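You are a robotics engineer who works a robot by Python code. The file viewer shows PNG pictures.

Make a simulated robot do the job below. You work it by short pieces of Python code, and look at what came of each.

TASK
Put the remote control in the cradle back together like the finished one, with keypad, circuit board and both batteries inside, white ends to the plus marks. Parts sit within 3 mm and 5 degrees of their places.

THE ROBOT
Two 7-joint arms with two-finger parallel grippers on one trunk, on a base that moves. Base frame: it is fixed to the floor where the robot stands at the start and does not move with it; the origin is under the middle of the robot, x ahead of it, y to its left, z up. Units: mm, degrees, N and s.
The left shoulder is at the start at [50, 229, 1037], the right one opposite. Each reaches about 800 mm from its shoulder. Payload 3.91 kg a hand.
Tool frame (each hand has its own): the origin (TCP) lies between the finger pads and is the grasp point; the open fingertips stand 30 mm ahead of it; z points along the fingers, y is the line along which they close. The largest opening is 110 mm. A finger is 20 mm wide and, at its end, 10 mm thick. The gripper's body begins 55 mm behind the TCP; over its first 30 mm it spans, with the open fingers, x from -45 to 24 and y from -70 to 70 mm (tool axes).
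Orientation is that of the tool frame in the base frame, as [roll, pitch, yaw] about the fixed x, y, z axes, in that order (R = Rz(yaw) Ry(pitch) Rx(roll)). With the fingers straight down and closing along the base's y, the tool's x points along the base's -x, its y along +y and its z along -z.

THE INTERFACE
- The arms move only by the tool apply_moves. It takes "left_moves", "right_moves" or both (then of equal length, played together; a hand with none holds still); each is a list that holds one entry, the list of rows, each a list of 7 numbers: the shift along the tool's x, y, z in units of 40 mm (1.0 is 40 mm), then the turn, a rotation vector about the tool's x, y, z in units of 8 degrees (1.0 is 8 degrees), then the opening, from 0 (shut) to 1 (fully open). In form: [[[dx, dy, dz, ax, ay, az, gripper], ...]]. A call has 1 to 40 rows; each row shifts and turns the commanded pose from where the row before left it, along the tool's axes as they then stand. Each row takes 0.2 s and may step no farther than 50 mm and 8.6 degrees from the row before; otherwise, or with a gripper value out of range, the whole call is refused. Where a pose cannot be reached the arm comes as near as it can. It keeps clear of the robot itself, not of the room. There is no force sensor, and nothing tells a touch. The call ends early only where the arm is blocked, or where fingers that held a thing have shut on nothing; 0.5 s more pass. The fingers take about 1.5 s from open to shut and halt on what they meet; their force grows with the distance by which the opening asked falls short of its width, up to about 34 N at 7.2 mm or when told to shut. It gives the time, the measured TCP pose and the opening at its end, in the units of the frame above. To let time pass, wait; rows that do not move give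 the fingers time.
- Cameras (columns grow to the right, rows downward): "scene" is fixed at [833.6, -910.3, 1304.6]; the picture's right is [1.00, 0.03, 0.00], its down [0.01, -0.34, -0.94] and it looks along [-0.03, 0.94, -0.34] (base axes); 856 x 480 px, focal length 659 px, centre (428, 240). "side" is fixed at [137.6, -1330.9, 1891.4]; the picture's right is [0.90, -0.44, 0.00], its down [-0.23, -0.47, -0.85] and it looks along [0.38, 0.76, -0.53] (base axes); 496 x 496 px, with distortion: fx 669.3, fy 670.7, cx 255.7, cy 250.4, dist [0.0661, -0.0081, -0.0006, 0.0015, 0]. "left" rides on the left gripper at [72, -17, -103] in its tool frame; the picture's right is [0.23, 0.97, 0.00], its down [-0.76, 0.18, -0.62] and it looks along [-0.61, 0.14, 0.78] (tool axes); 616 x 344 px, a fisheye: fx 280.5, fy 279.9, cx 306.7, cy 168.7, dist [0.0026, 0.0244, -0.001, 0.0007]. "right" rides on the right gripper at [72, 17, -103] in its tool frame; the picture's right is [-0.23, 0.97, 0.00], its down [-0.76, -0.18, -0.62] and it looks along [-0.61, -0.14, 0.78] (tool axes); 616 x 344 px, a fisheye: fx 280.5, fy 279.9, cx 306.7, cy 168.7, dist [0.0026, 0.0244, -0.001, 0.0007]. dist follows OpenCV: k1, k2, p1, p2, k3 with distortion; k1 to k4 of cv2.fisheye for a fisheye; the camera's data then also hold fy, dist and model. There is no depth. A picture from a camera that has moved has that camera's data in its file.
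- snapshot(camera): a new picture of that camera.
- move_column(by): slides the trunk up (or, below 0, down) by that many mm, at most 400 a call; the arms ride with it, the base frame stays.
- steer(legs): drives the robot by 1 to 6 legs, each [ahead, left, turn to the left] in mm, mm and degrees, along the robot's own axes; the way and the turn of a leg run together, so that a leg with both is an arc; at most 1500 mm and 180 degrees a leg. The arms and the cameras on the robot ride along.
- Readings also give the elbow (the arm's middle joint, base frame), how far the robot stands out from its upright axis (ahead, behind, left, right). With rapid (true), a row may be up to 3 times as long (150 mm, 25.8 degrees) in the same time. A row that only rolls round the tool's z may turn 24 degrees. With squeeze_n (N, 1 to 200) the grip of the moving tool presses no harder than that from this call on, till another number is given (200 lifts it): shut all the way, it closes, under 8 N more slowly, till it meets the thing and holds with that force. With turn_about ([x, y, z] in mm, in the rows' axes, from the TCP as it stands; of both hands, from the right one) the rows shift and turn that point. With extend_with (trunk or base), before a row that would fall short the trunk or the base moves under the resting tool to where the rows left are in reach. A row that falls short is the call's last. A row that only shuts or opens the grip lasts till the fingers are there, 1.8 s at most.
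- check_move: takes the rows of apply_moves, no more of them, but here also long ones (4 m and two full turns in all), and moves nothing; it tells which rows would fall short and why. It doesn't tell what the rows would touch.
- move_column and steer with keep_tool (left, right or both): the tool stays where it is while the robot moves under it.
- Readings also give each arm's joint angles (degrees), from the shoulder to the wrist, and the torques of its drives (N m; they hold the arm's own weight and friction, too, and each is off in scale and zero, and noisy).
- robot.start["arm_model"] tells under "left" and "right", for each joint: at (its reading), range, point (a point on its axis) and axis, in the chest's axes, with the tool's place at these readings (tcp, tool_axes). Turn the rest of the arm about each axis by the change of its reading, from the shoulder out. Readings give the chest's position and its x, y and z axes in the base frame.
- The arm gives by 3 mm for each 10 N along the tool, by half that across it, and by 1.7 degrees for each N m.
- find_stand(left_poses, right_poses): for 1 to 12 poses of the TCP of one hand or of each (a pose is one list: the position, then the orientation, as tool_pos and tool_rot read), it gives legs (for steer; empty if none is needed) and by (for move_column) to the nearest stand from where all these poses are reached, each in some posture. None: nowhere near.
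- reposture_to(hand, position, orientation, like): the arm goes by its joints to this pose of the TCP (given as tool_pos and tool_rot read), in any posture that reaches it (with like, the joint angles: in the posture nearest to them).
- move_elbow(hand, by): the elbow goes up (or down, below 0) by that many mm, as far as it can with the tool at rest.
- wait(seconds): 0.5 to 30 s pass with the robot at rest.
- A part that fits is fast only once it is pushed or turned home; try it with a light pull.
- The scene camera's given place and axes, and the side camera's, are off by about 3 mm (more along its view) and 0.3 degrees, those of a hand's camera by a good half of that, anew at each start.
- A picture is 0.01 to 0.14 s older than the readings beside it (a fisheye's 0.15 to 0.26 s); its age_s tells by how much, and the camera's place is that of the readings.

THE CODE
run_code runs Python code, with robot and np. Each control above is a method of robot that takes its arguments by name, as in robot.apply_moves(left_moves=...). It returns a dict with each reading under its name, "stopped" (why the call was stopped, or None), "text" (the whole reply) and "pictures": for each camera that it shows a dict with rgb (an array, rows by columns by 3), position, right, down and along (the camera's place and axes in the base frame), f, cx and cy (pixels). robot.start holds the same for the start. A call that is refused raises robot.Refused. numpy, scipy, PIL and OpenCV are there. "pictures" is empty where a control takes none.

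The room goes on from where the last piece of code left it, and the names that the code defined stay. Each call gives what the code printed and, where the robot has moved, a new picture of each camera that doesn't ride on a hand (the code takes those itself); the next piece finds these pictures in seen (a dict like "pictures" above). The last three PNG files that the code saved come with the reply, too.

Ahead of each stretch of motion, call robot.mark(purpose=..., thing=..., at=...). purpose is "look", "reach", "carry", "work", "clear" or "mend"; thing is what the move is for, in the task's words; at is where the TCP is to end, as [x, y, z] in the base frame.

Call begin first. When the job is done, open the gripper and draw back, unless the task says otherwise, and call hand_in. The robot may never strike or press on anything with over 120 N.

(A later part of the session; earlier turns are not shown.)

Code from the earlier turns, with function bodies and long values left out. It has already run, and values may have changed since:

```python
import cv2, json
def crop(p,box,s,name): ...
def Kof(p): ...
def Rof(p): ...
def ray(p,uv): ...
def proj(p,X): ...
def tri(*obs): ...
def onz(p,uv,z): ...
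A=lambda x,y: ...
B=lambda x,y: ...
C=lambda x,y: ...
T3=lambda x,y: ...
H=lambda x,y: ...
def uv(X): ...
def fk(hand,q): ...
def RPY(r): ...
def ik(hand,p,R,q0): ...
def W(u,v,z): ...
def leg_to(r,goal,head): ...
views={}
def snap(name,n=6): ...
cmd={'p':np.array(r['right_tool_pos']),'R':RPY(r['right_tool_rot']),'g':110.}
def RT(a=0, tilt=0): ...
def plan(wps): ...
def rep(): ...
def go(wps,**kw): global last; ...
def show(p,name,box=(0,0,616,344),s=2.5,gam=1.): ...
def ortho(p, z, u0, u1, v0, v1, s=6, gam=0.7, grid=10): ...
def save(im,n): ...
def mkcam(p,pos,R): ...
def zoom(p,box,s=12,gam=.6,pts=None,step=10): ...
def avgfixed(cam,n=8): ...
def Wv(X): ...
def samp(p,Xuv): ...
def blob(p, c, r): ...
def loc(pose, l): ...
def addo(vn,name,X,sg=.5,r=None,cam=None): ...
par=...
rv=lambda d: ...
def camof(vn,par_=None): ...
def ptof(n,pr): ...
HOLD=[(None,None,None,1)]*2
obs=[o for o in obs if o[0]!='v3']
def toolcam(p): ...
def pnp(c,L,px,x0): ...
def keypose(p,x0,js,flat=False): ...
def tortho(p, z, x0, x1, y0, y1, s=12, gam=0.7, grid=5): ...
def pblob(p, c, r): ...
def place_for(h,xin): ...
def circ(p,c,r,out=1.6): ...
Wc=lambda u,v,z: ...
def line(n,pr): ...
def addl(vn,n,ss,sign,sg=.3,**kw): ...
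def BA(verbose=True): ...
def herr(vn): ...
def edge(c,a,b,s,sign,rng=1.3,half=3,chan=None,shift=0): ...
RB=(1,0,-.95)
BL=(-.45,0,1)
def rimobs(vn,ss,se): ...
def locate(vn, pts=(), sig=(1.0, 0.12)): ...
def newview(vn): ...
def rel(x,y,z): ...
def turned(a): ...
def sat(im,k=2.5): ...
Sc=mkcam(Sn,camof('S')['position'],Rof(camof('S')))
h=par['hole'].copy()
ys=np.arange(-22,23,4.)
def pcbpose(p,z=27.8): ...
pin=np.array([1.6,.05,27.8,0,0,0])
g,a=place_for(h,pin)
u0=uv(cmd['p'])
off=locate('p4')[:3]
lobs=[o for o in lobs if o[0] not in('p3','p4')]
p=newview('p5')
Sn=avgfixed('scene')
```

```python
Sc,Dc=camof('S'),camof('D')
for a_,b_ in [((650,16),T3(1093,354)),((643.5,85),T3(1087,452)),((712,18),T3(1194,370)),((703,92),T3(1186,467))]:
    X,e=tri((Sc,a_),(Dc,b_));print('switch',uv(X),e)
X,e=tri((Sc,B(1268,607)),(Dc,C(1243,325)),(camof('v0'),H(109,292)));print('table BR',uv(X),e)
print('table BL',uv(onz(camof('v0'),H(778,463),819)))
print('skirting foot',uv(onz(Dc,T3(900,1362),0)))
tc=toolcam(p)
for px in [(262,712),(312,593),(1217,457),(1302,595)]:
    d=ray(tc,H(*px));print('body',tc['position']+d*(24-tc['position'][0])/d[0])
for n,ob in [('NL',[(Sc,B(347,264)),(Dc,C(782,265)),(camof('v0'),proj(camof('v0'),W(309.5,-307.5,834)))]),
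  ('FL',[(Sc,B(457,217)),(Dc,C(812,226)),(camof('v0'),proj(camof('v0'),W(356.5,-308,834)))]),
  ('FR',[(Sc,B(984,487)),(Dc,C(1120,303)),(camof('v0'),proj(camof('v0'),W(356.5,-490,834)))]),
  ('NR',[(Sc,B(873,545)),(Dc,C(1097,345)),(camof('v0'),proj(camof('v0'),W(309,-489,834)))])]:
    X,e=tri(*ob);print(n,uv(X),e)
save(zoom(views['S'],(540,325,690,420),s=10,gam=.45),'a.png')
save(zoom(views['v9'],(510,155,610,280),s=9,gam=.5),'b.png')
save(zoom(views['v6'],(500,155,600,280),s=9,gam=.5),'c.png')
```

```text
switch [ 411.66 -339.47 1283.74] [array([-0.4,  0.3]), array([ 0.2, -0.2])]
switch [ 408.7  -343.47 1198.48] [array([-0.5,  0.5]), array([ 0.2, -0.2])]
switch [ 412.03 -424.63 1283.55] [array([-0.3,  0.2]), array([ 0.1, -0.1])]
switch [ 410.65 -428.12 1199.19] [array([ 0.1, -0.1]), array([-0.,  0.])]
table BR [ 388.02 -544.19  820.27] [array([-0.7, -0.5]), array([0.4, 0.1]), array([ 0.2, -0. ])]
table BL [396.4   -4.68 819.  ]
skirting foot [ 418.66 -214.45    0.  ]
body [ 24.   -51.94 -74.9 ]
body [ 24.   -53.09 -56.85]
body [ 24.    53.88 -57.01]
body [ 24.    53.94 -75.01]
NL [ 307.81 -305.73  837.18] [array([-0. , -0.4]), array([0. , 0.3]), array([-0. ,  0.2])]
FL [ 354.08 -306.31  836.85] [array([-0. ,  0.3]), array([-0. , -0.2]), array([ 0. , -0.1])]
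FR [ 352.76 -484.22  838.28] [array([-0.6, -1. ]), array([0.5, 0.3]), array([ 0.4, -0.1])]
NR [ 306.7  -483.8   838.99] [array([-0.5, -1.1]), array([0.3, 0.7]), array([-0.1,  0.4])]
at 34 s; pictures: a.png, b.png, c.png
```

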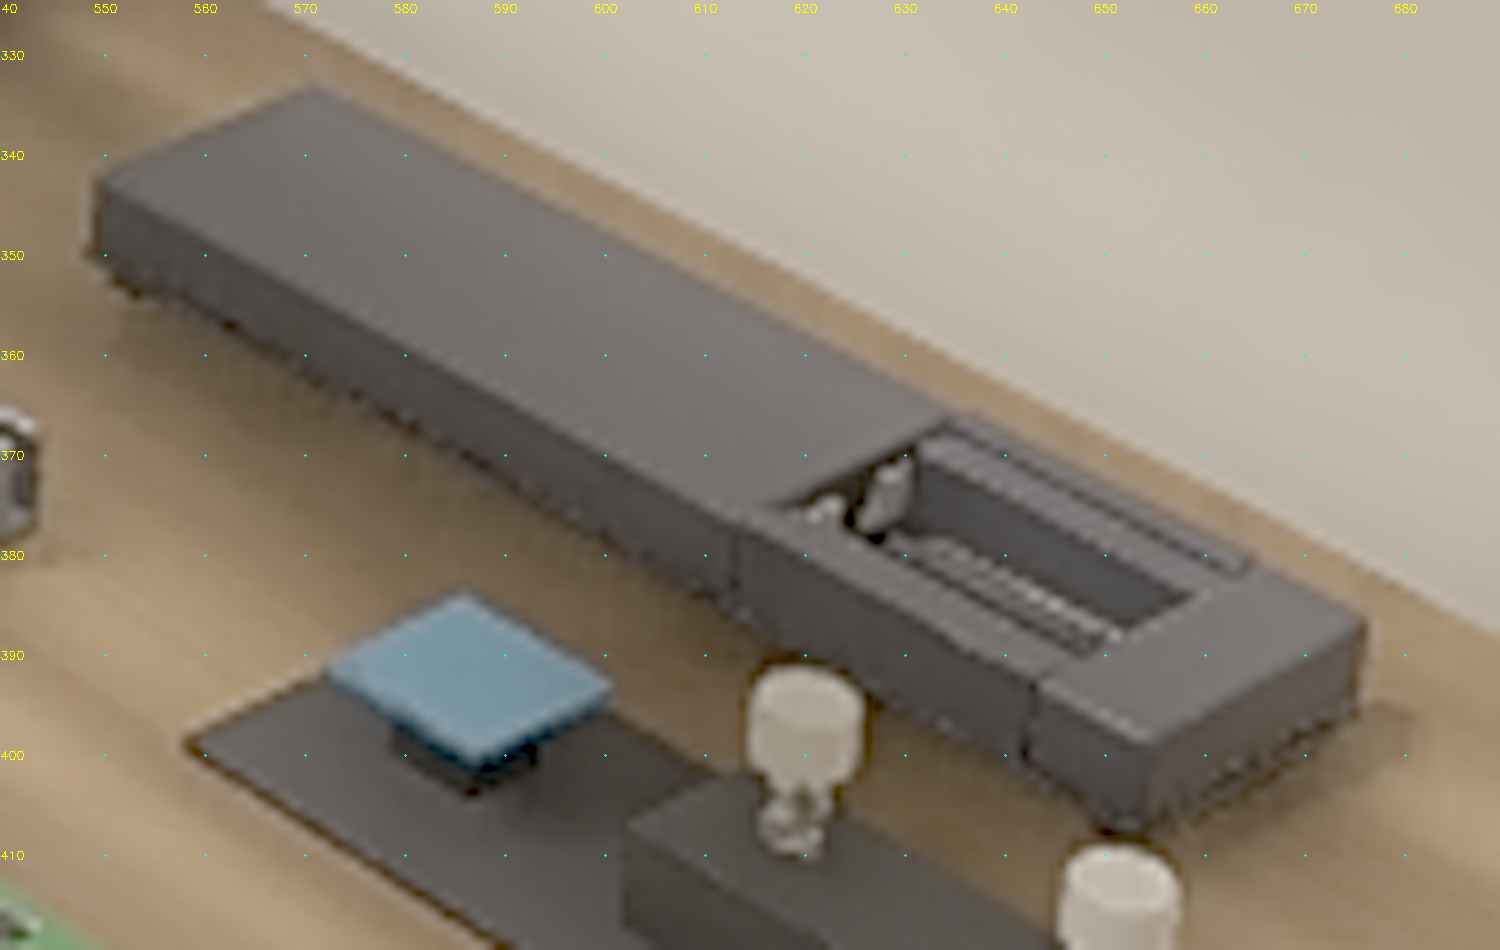

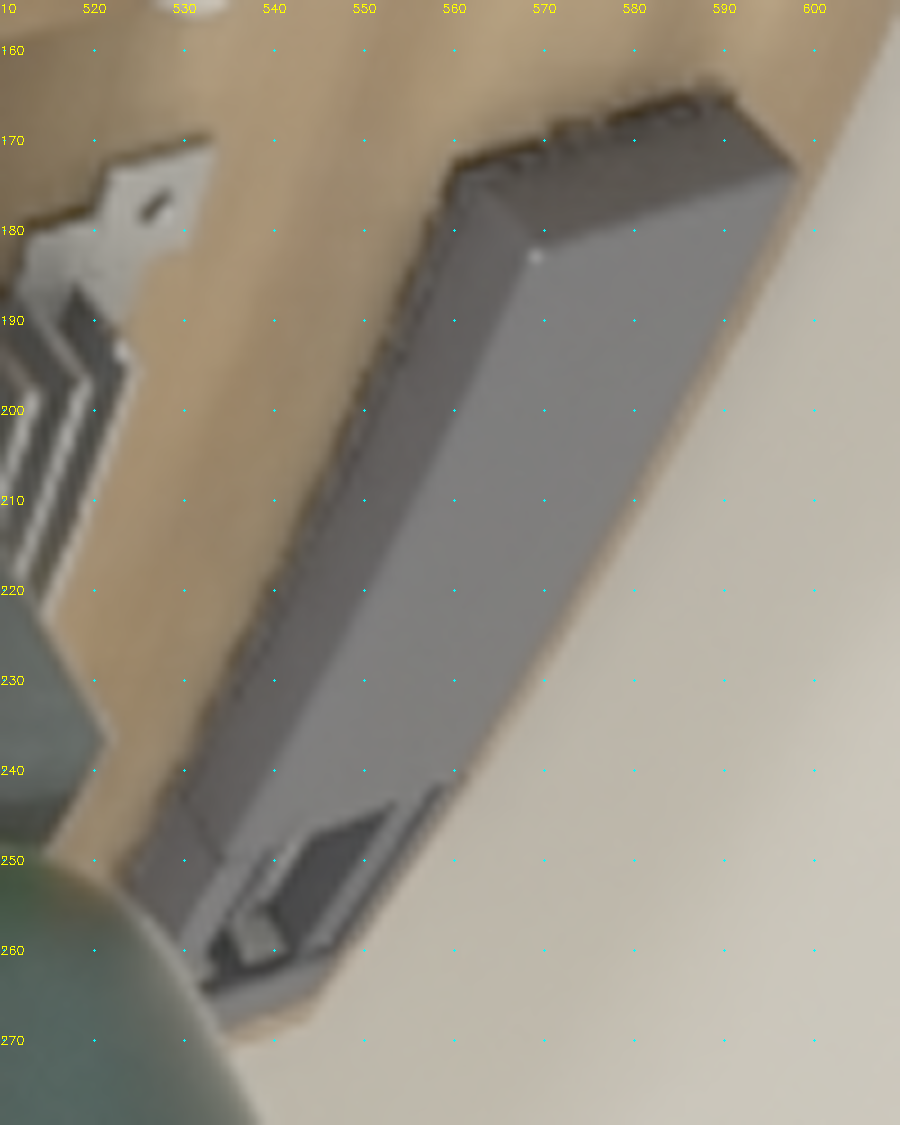

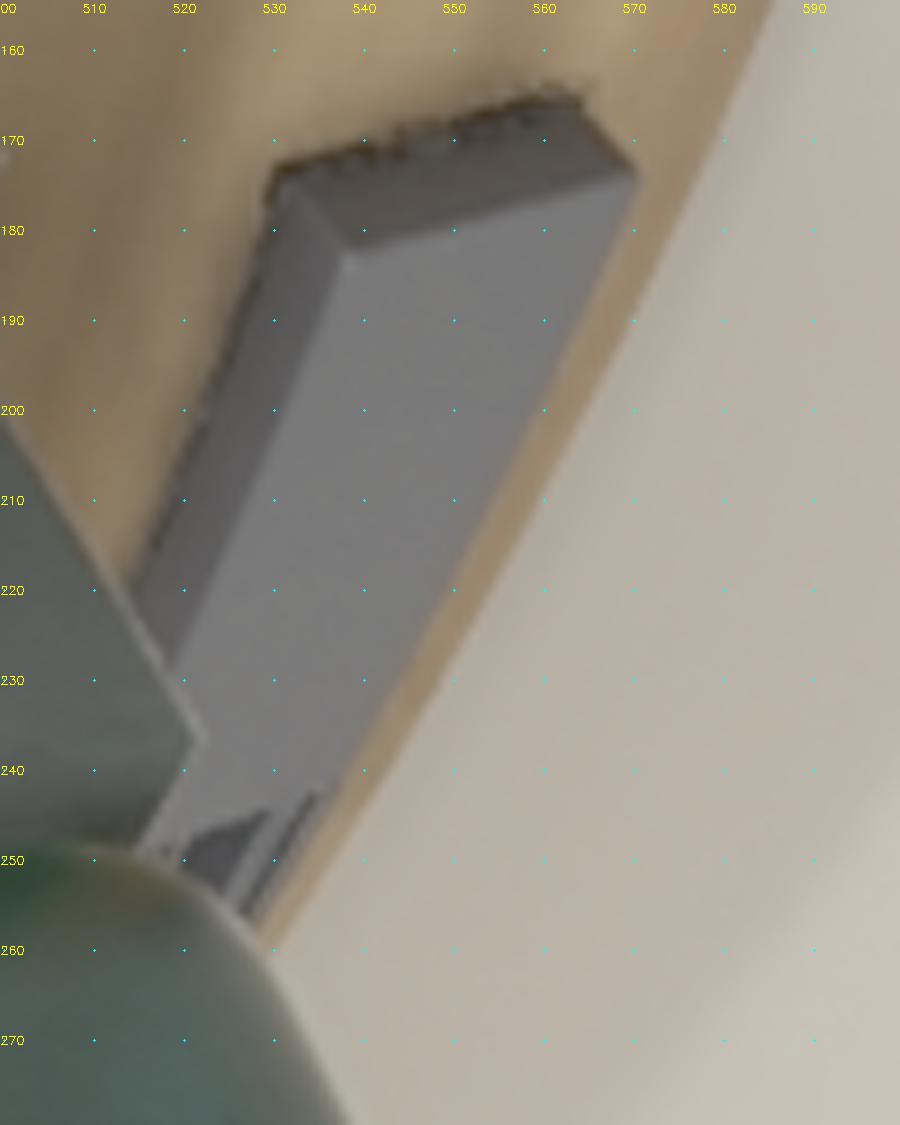

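```python
robot.mark(purpose='reach',thing='back shell of the remote control',at=list(W(330,-398,856)))
off=np.zeros(3)
go([(W(76,-153,895),RT(-6),52,17),(W(185,-285,935),RT(-90),60,30),(W(305,-415,938),RT(-165),68,30),(W(328,-431,932),RT(-180.4),70,20)]+HOLD)
p=newview('b1');show(p,'a.png',gam=.6);save(ortho(camof('b1'),837,290,375,-500,-290,s=7,gam=.55),'b.png')
save(ortho(camof('b1'),827,305,355,-485,-410,s=18,gam=.5,grid=5),'c.png')
```

```text
t 38.9 stop None uvz [ 326.3  -432.34  931.4 ] cmd [ 328. -431.  932.] rot err uvz [ 0.2 -0.  -0.1] w 70.4
  q [116.5, 60.5, -121.1, 47.8, -75.3, 92.9, 104.6] tau [10.95, -5.08, 2.7, -0.8, -0.12, -0.22, -0.08] chest [355.0, -377.4, 1035.6] elbow [  32. -484. 1101.]
at 39 s; pictures: scene, side, a.png, b.png, c.png
```

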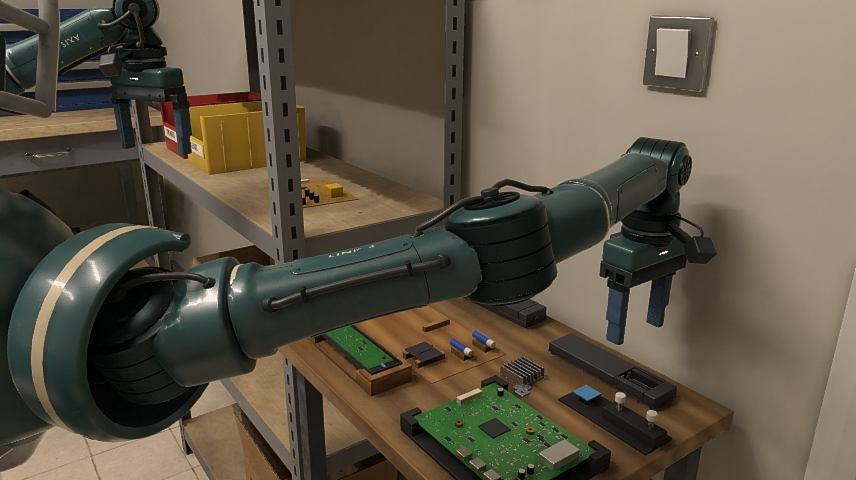

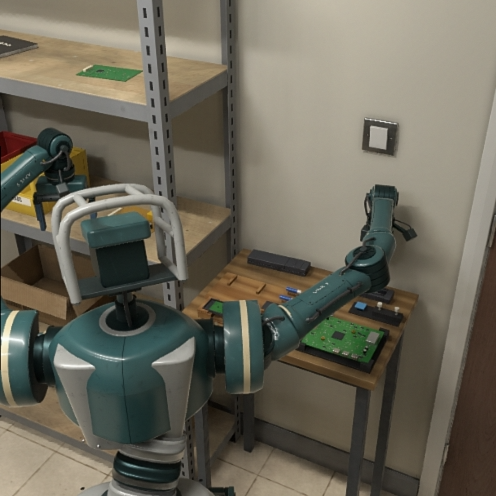

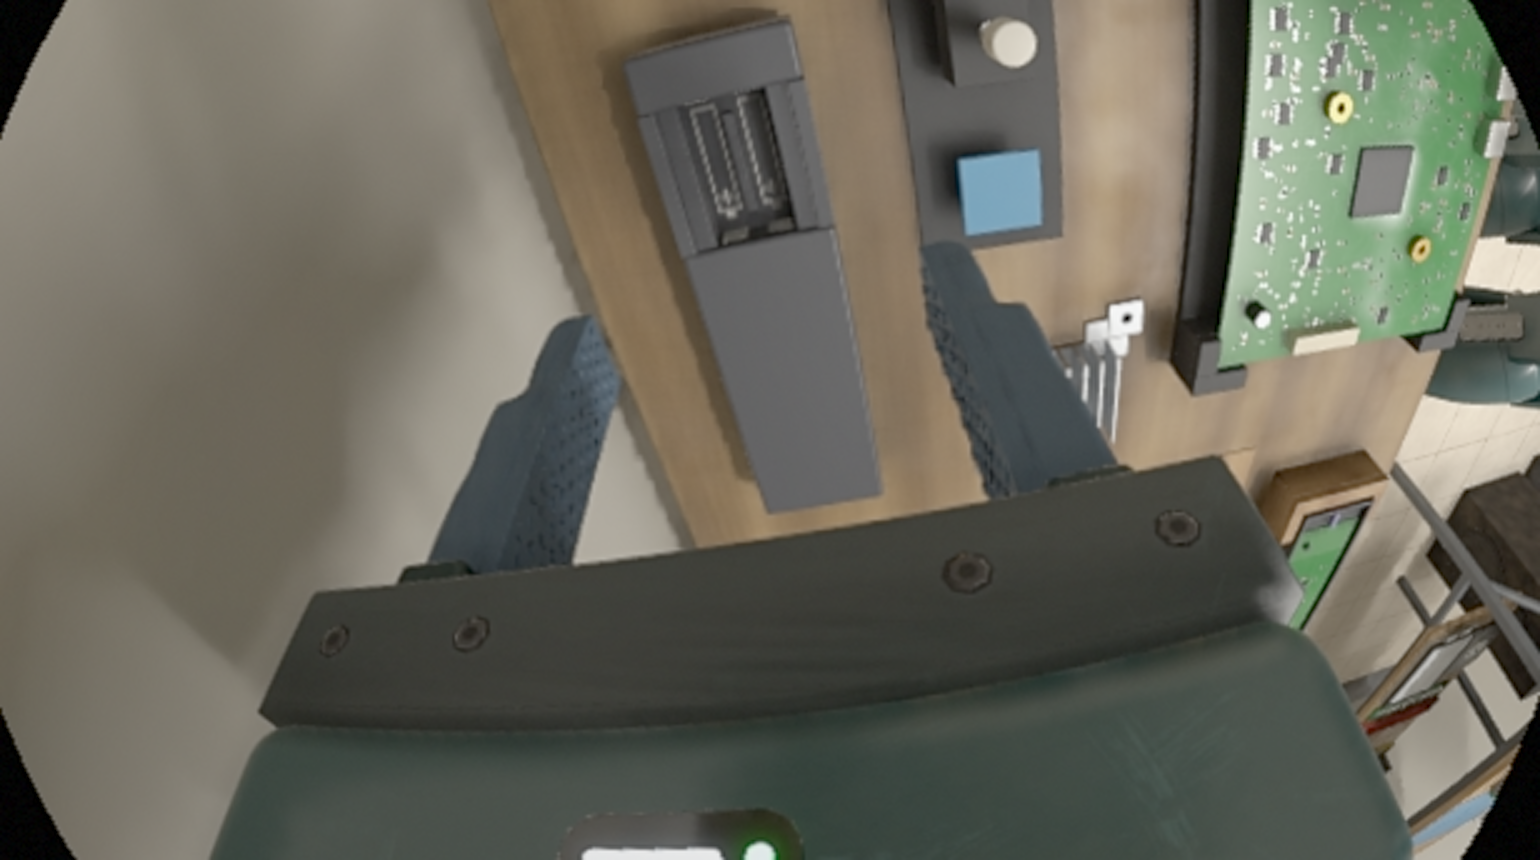

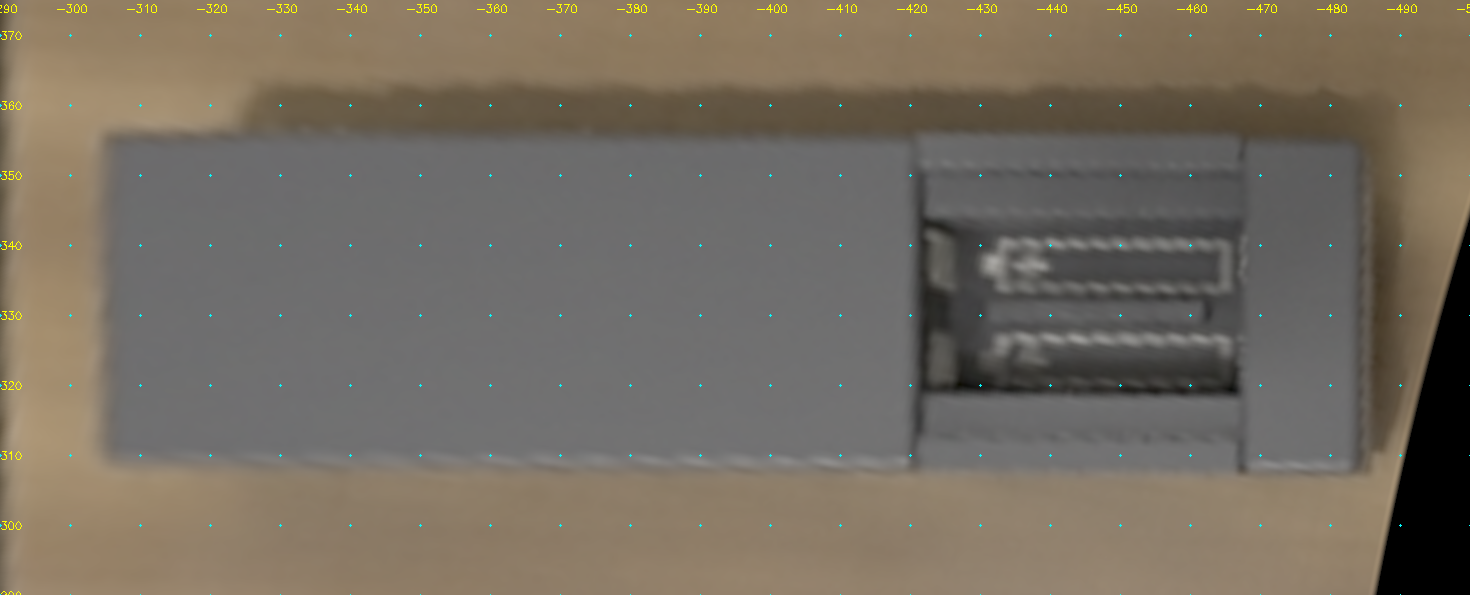

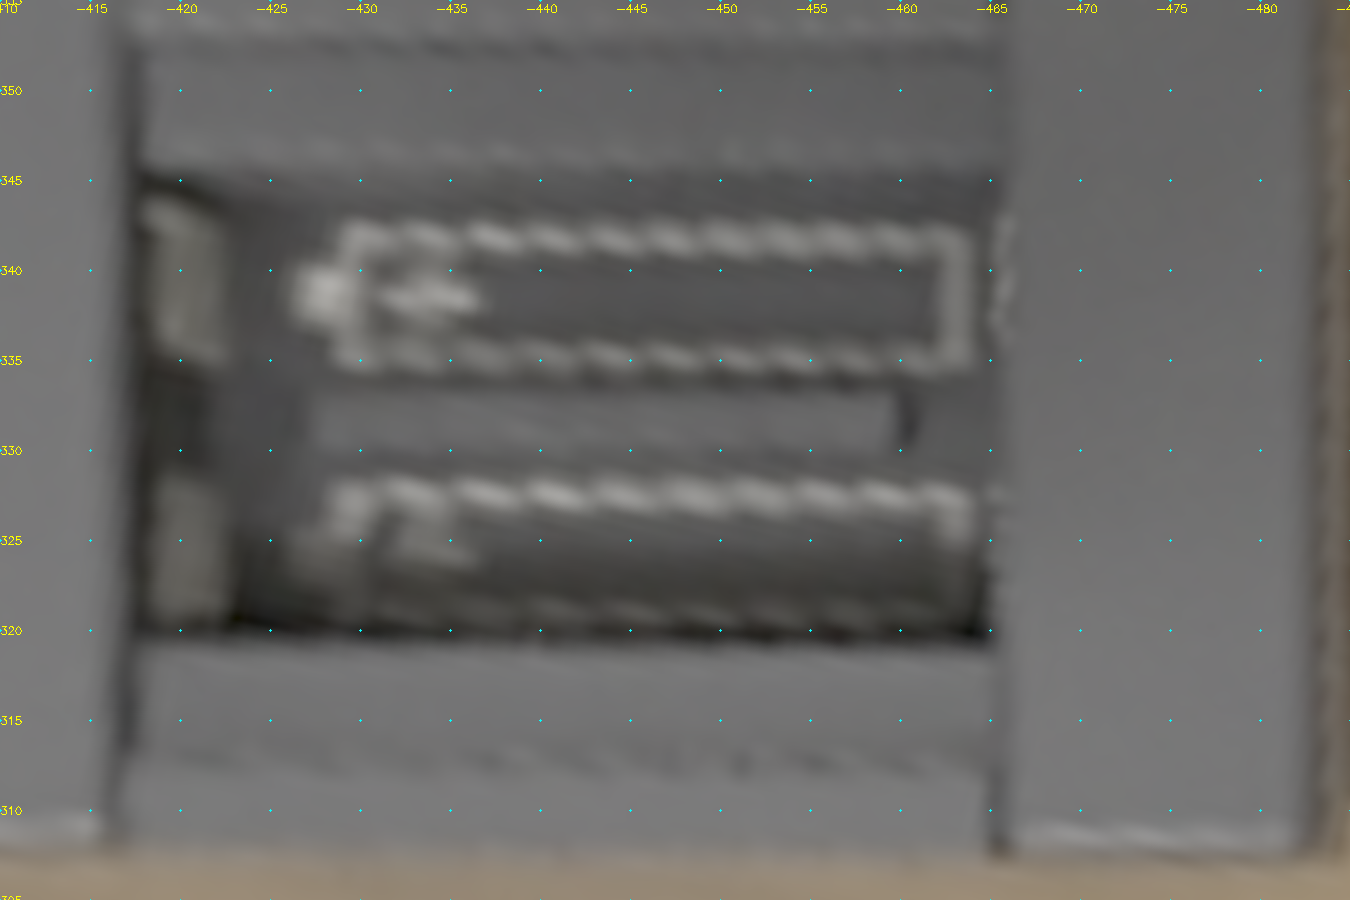

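```python
go([(W(332,-401,878),RT(-180.4),62,17),(W(332,-399,856.5),None,None,7),(None,None,None,1),(None,None,0,1)]+HOLD,squeeze_n=200)
p=newview('b2');show(p,'a.png',gam=.6);save(tortho(p,19.7,-65,68,-36,40,s=11,gam=.55),'b.png')
Sn=avgfixed('scene');save(zoom(Sn,(540,320,690,420),s=10,gam=.5),'c.png')
```

```text
t 42.0 stop None uvz [ 331.12 -399.69  855.6 ] cmd [ 332.  -399.   856.5] rot err uvz [ 0.2 -0.1 -0.1] w 46.8
  q [108.0, 58.9, -123.2, 51.1, -71.5, 82.3, 108.6] tau [11.7, -3.84, 3.12, -1.45, -0.02, 0.02, -0.08] chest [355.1, -377.4, 1035.7] elbow [  39. -473. 1079.]
at 42 s; pictures: scene, side, a.png, b.png, c.png
```

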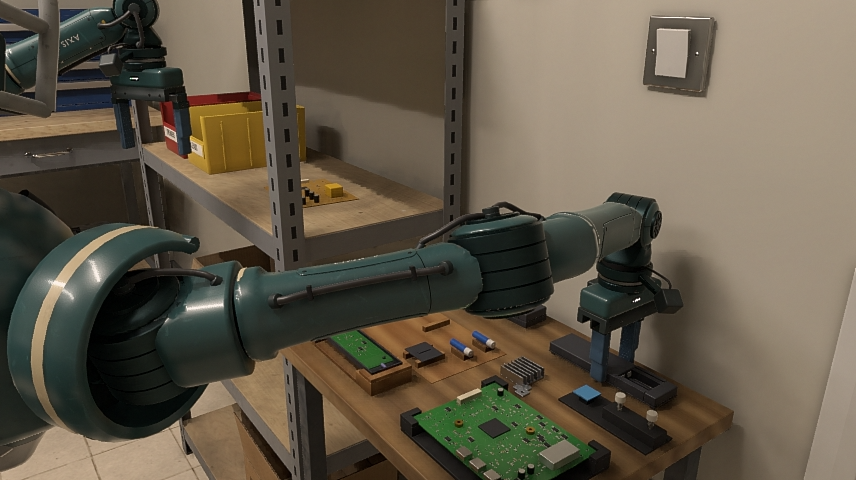

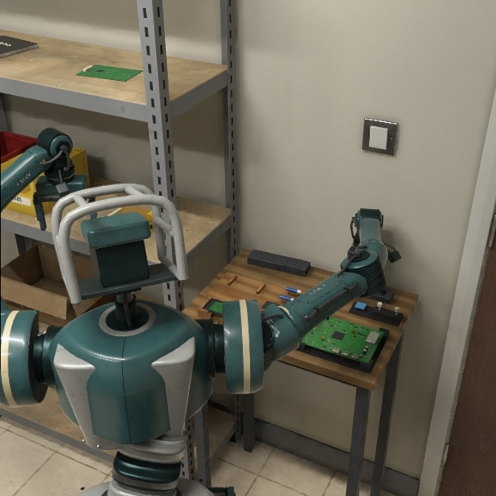

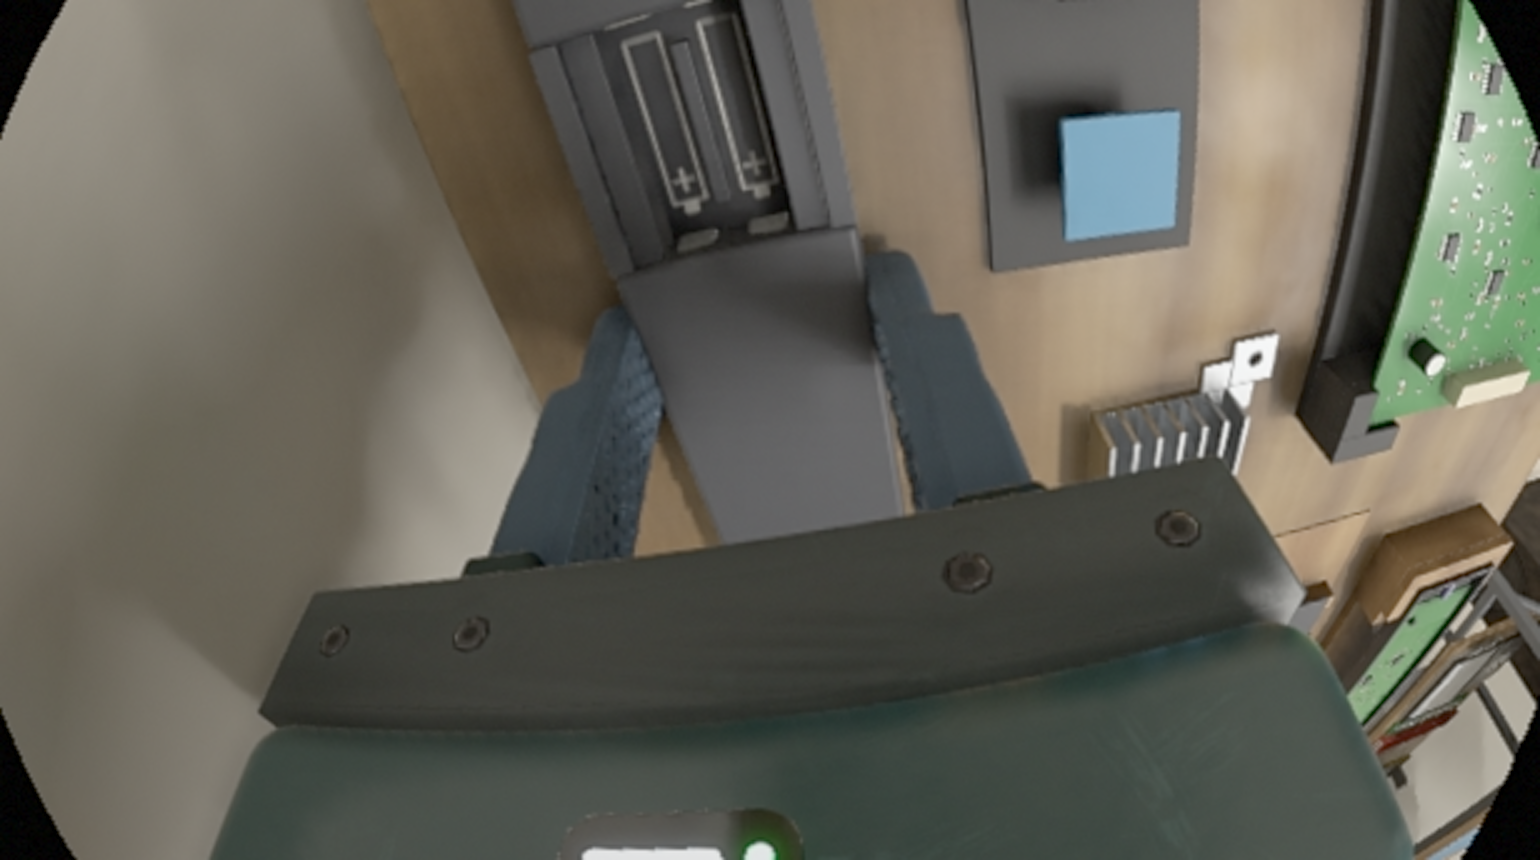

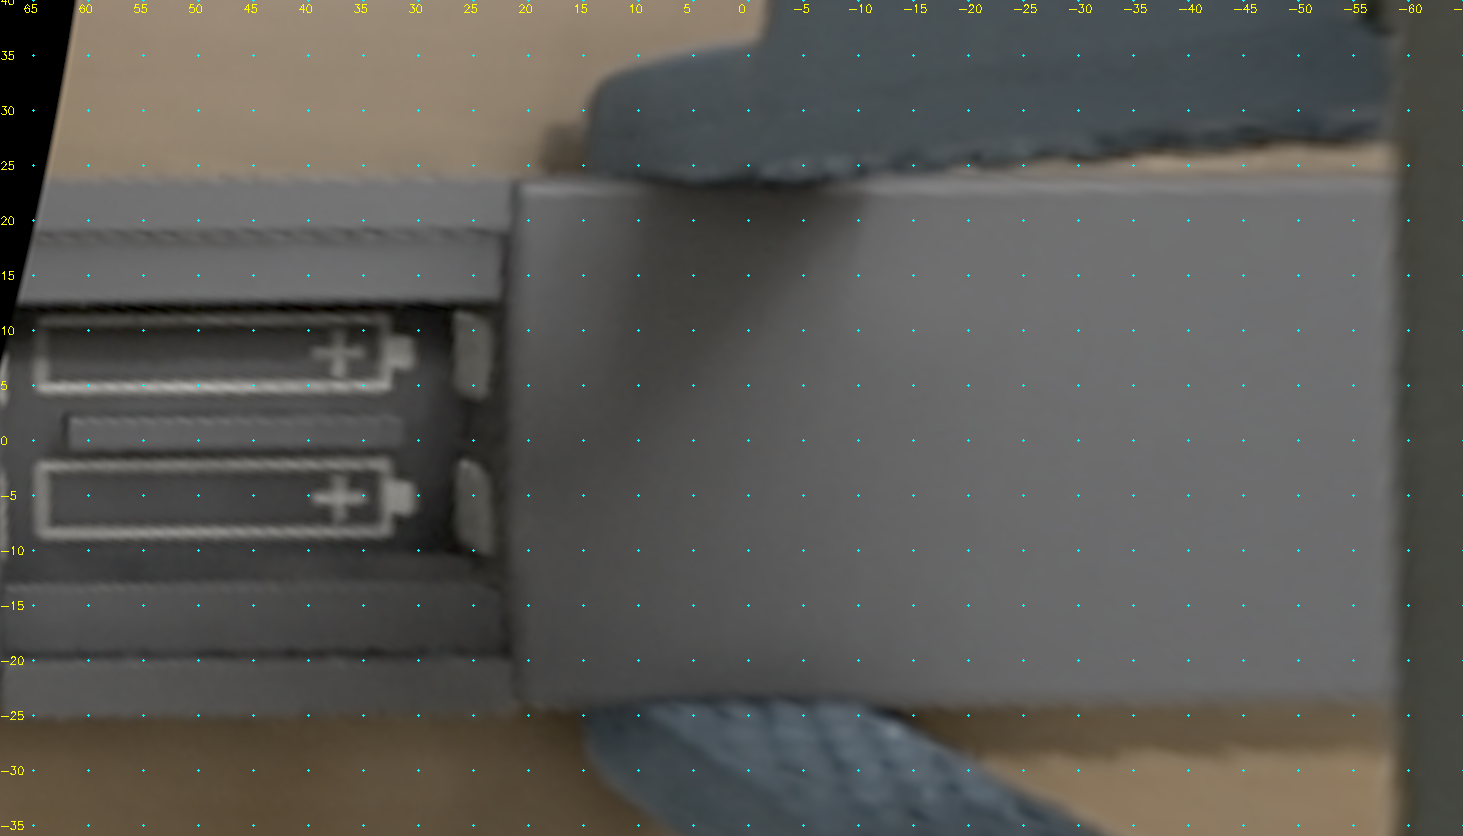

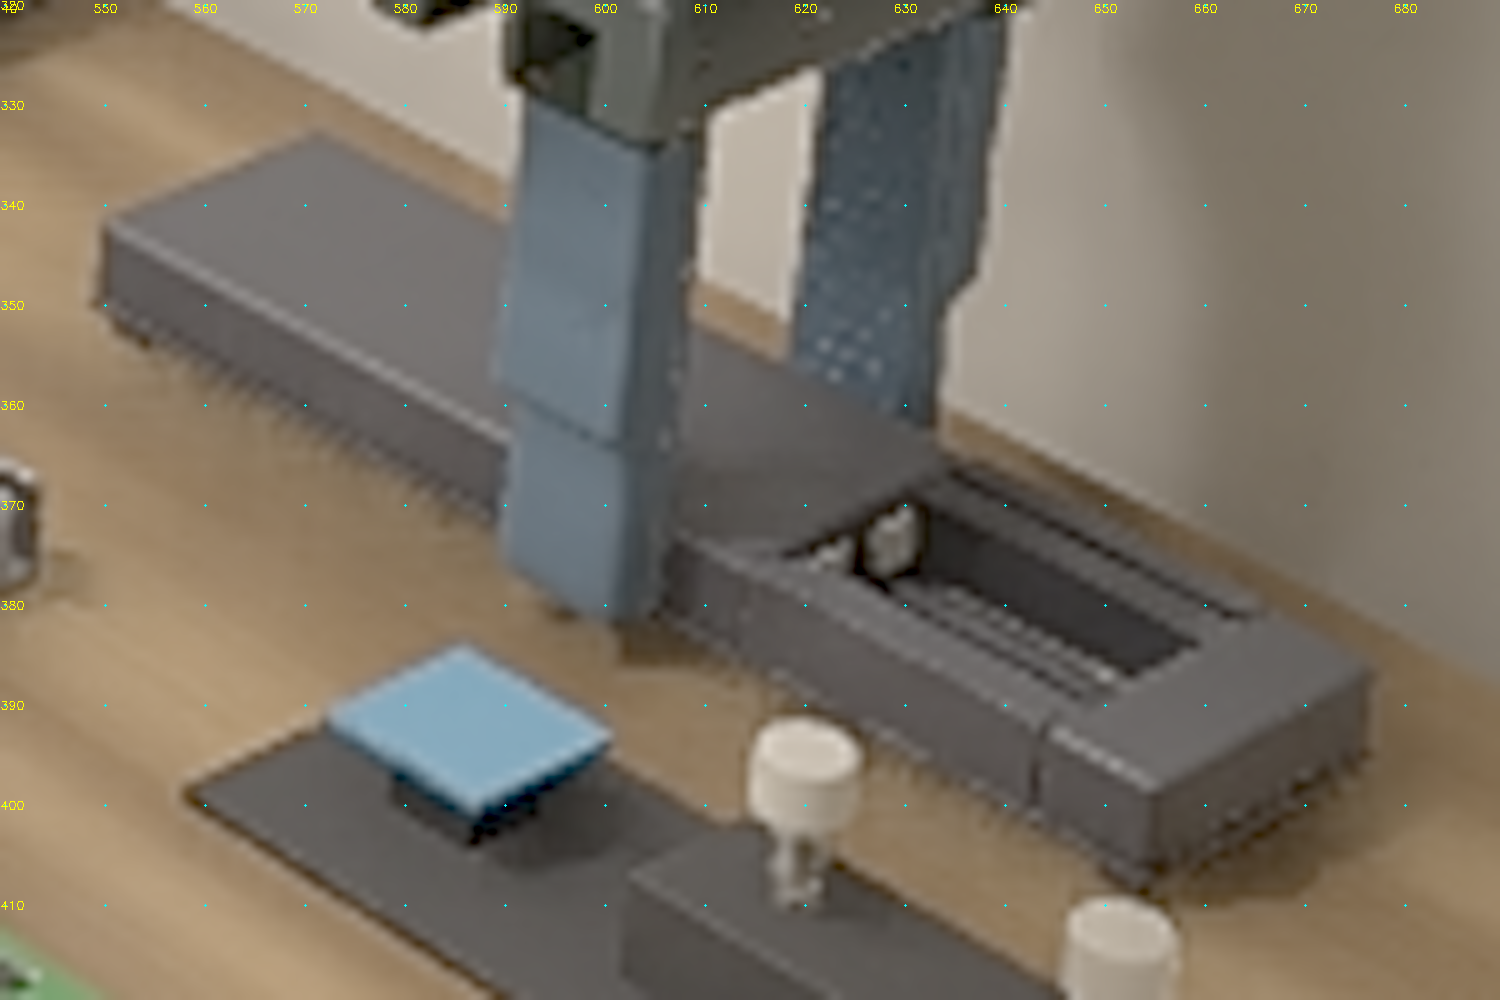

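```python
def tedge(p,a,n,sign,chan=None,rng=1.5,half=3):
    # edge in the tool frame near point a, normal n ('x' or 'y')
    c=toolcam(p);nv=np.array([1.,0,0]) if n=='x' else np.array([0,1.,0]);dv=np.array([nv[1],nv[0],0])
    ts=np.linspace(-rng-.8,rng+.8,71);X=np.array(a,float)+np.linspace(-half,half,13)[:,None,None]*dv+ts[None,:,None]*nv
    m=proj(c,X.reshape(-1,3)).reshape(13,71,2).astype(np.float32);im=cv2.remap(p['img'],m[...,0],m[...,1],cv2.INTER_CUBIC)
    im=((np.clip(im,0,255)/255)**2.2).mean(0);q=im.mean(-1) if chan is None else im@np.array(chan);gq=np.gradient(q)*sign
    i=np.argmax(gq*(abs(ts)<rng));w=np.clip(gq-.6*gq[i],0,None)*(abs(ts-ts[i])<1.2);return np.array(a)@nv+(w*ts).sum()/w.sum()
for x in(58,45,30,-30,-45,-53):
    a_,b_=tedge(p,(x,24,20.2),'y',1,RB),tedge(p,(x,-24,20.2),'y',-1,RB);print(x,round(a_,2),round(b_,2),round((a_+b_)/2,2),round(a_-b_,2))
q=views['b1'];print('ends',tedge(q,(54,-4,108),'x',1,RB,2.5,10),tedge(q,(-126.5,-4,95.8),'x',-1,RB,2.5,10),'seam',tedge(q,(-10.5,-4,95.6),'x',-1,None,2,1.5),tedge(p,(21.3,0,20),'x',-1,None,2,1.5))
off=np.array([-.6,.1,-.2]);rimobs('p5',[14,26,38,50,-45,-60],[]);par[('p','pegL')]=np.array([73.9,-92.8,846.7])
obs.append(('p5','pegL',proj(toolcam(views['p5']),(57.6,-.2,34.2)),.3));off=locate('p5')[:3];obs.pop();par.pop(('p','pegL'))
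bin_=np.array([-5,-.2,19.8,0,0,-.3]);g,a=place_for(h,bin_);print(g,a)
robot.mark(purpose='carry',thing='back shell of the remote control',at=list(W(g[0],g[1],881)))
go([(W(331,-399,872),None,None,10),(W(315,-392,912),RT(-173),None,22),(W(195,-285,932),RT(-90),None,30),(Wc(85,-156,908),RT(-8),None,30),(Wc(g[0]+1,g[1]-1,896),RT(a),None,11),(Wc(g[0],g[1],888.5),None,None,4)]+HOLD)
p=newview('b3');show(p,'a.png',gam=.6)
save(np.vstack([ortho(camof(v),838,35,115,-230,-75,s=8,grid=5) for v in('b3','p5')]),'b.png')
Sn=avgfixed('scene');save(zoom(Sn,(305,305,425,395),s=10,gam=.5),'c.png')
```

```text
58 23.92 -24.86 -0.47 48.78
45 24.02 -24.82 -0.4 48.84
30 24.03 -25.19 -0.58 49.22
-30 23.97 -23.69 0.14 47.66
-45 24.52 -23.78 0.37 48.29
-53 24.59 -23.69 0.45 48.28
ends 52.46824735944415 -127.71984418360316 seam -11.084347001102493 21.27506728500838
p5 o+ [-0.3  -0.29 -0.33 -0.32 -0.24 -0.3 ]
p5 i+ [-0.24 -0.24 -0.28 -0.26 -0.06 -0.16]
p5 i- [-0.14 -0.15 -0.12 -0.2  -0.15 -0.04]
p5 o- [-0.2  -0.21 -0.11 -0.31 -2.09 -0.15]
rms 1.96
hand err p5 [-0.35 -0.21 -0.07  0.03 -0.02  0.  ]
[  73.39 -143.85  841.23] -1.259031798158272
t 48.3 stop None uvz [  71.61 -145.16  888.2 ] cmd [  73.73 -143.64  888.57] rot err uvz [ 0.2  -0.2  -0.14] w 46.5
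  q [115.3, 51.6, -112.6, 114.8, -77.1, 81.3, 0.4] tau [10.18, -1.78, 4.26, -1.52, -0.1, -0.14, 0.04] chest [354.6, -376.6, 1036.6] elbow [  47. -442. 1120.]
at 48 s; pictures: scene, side, a.png, b.png, c.png
```

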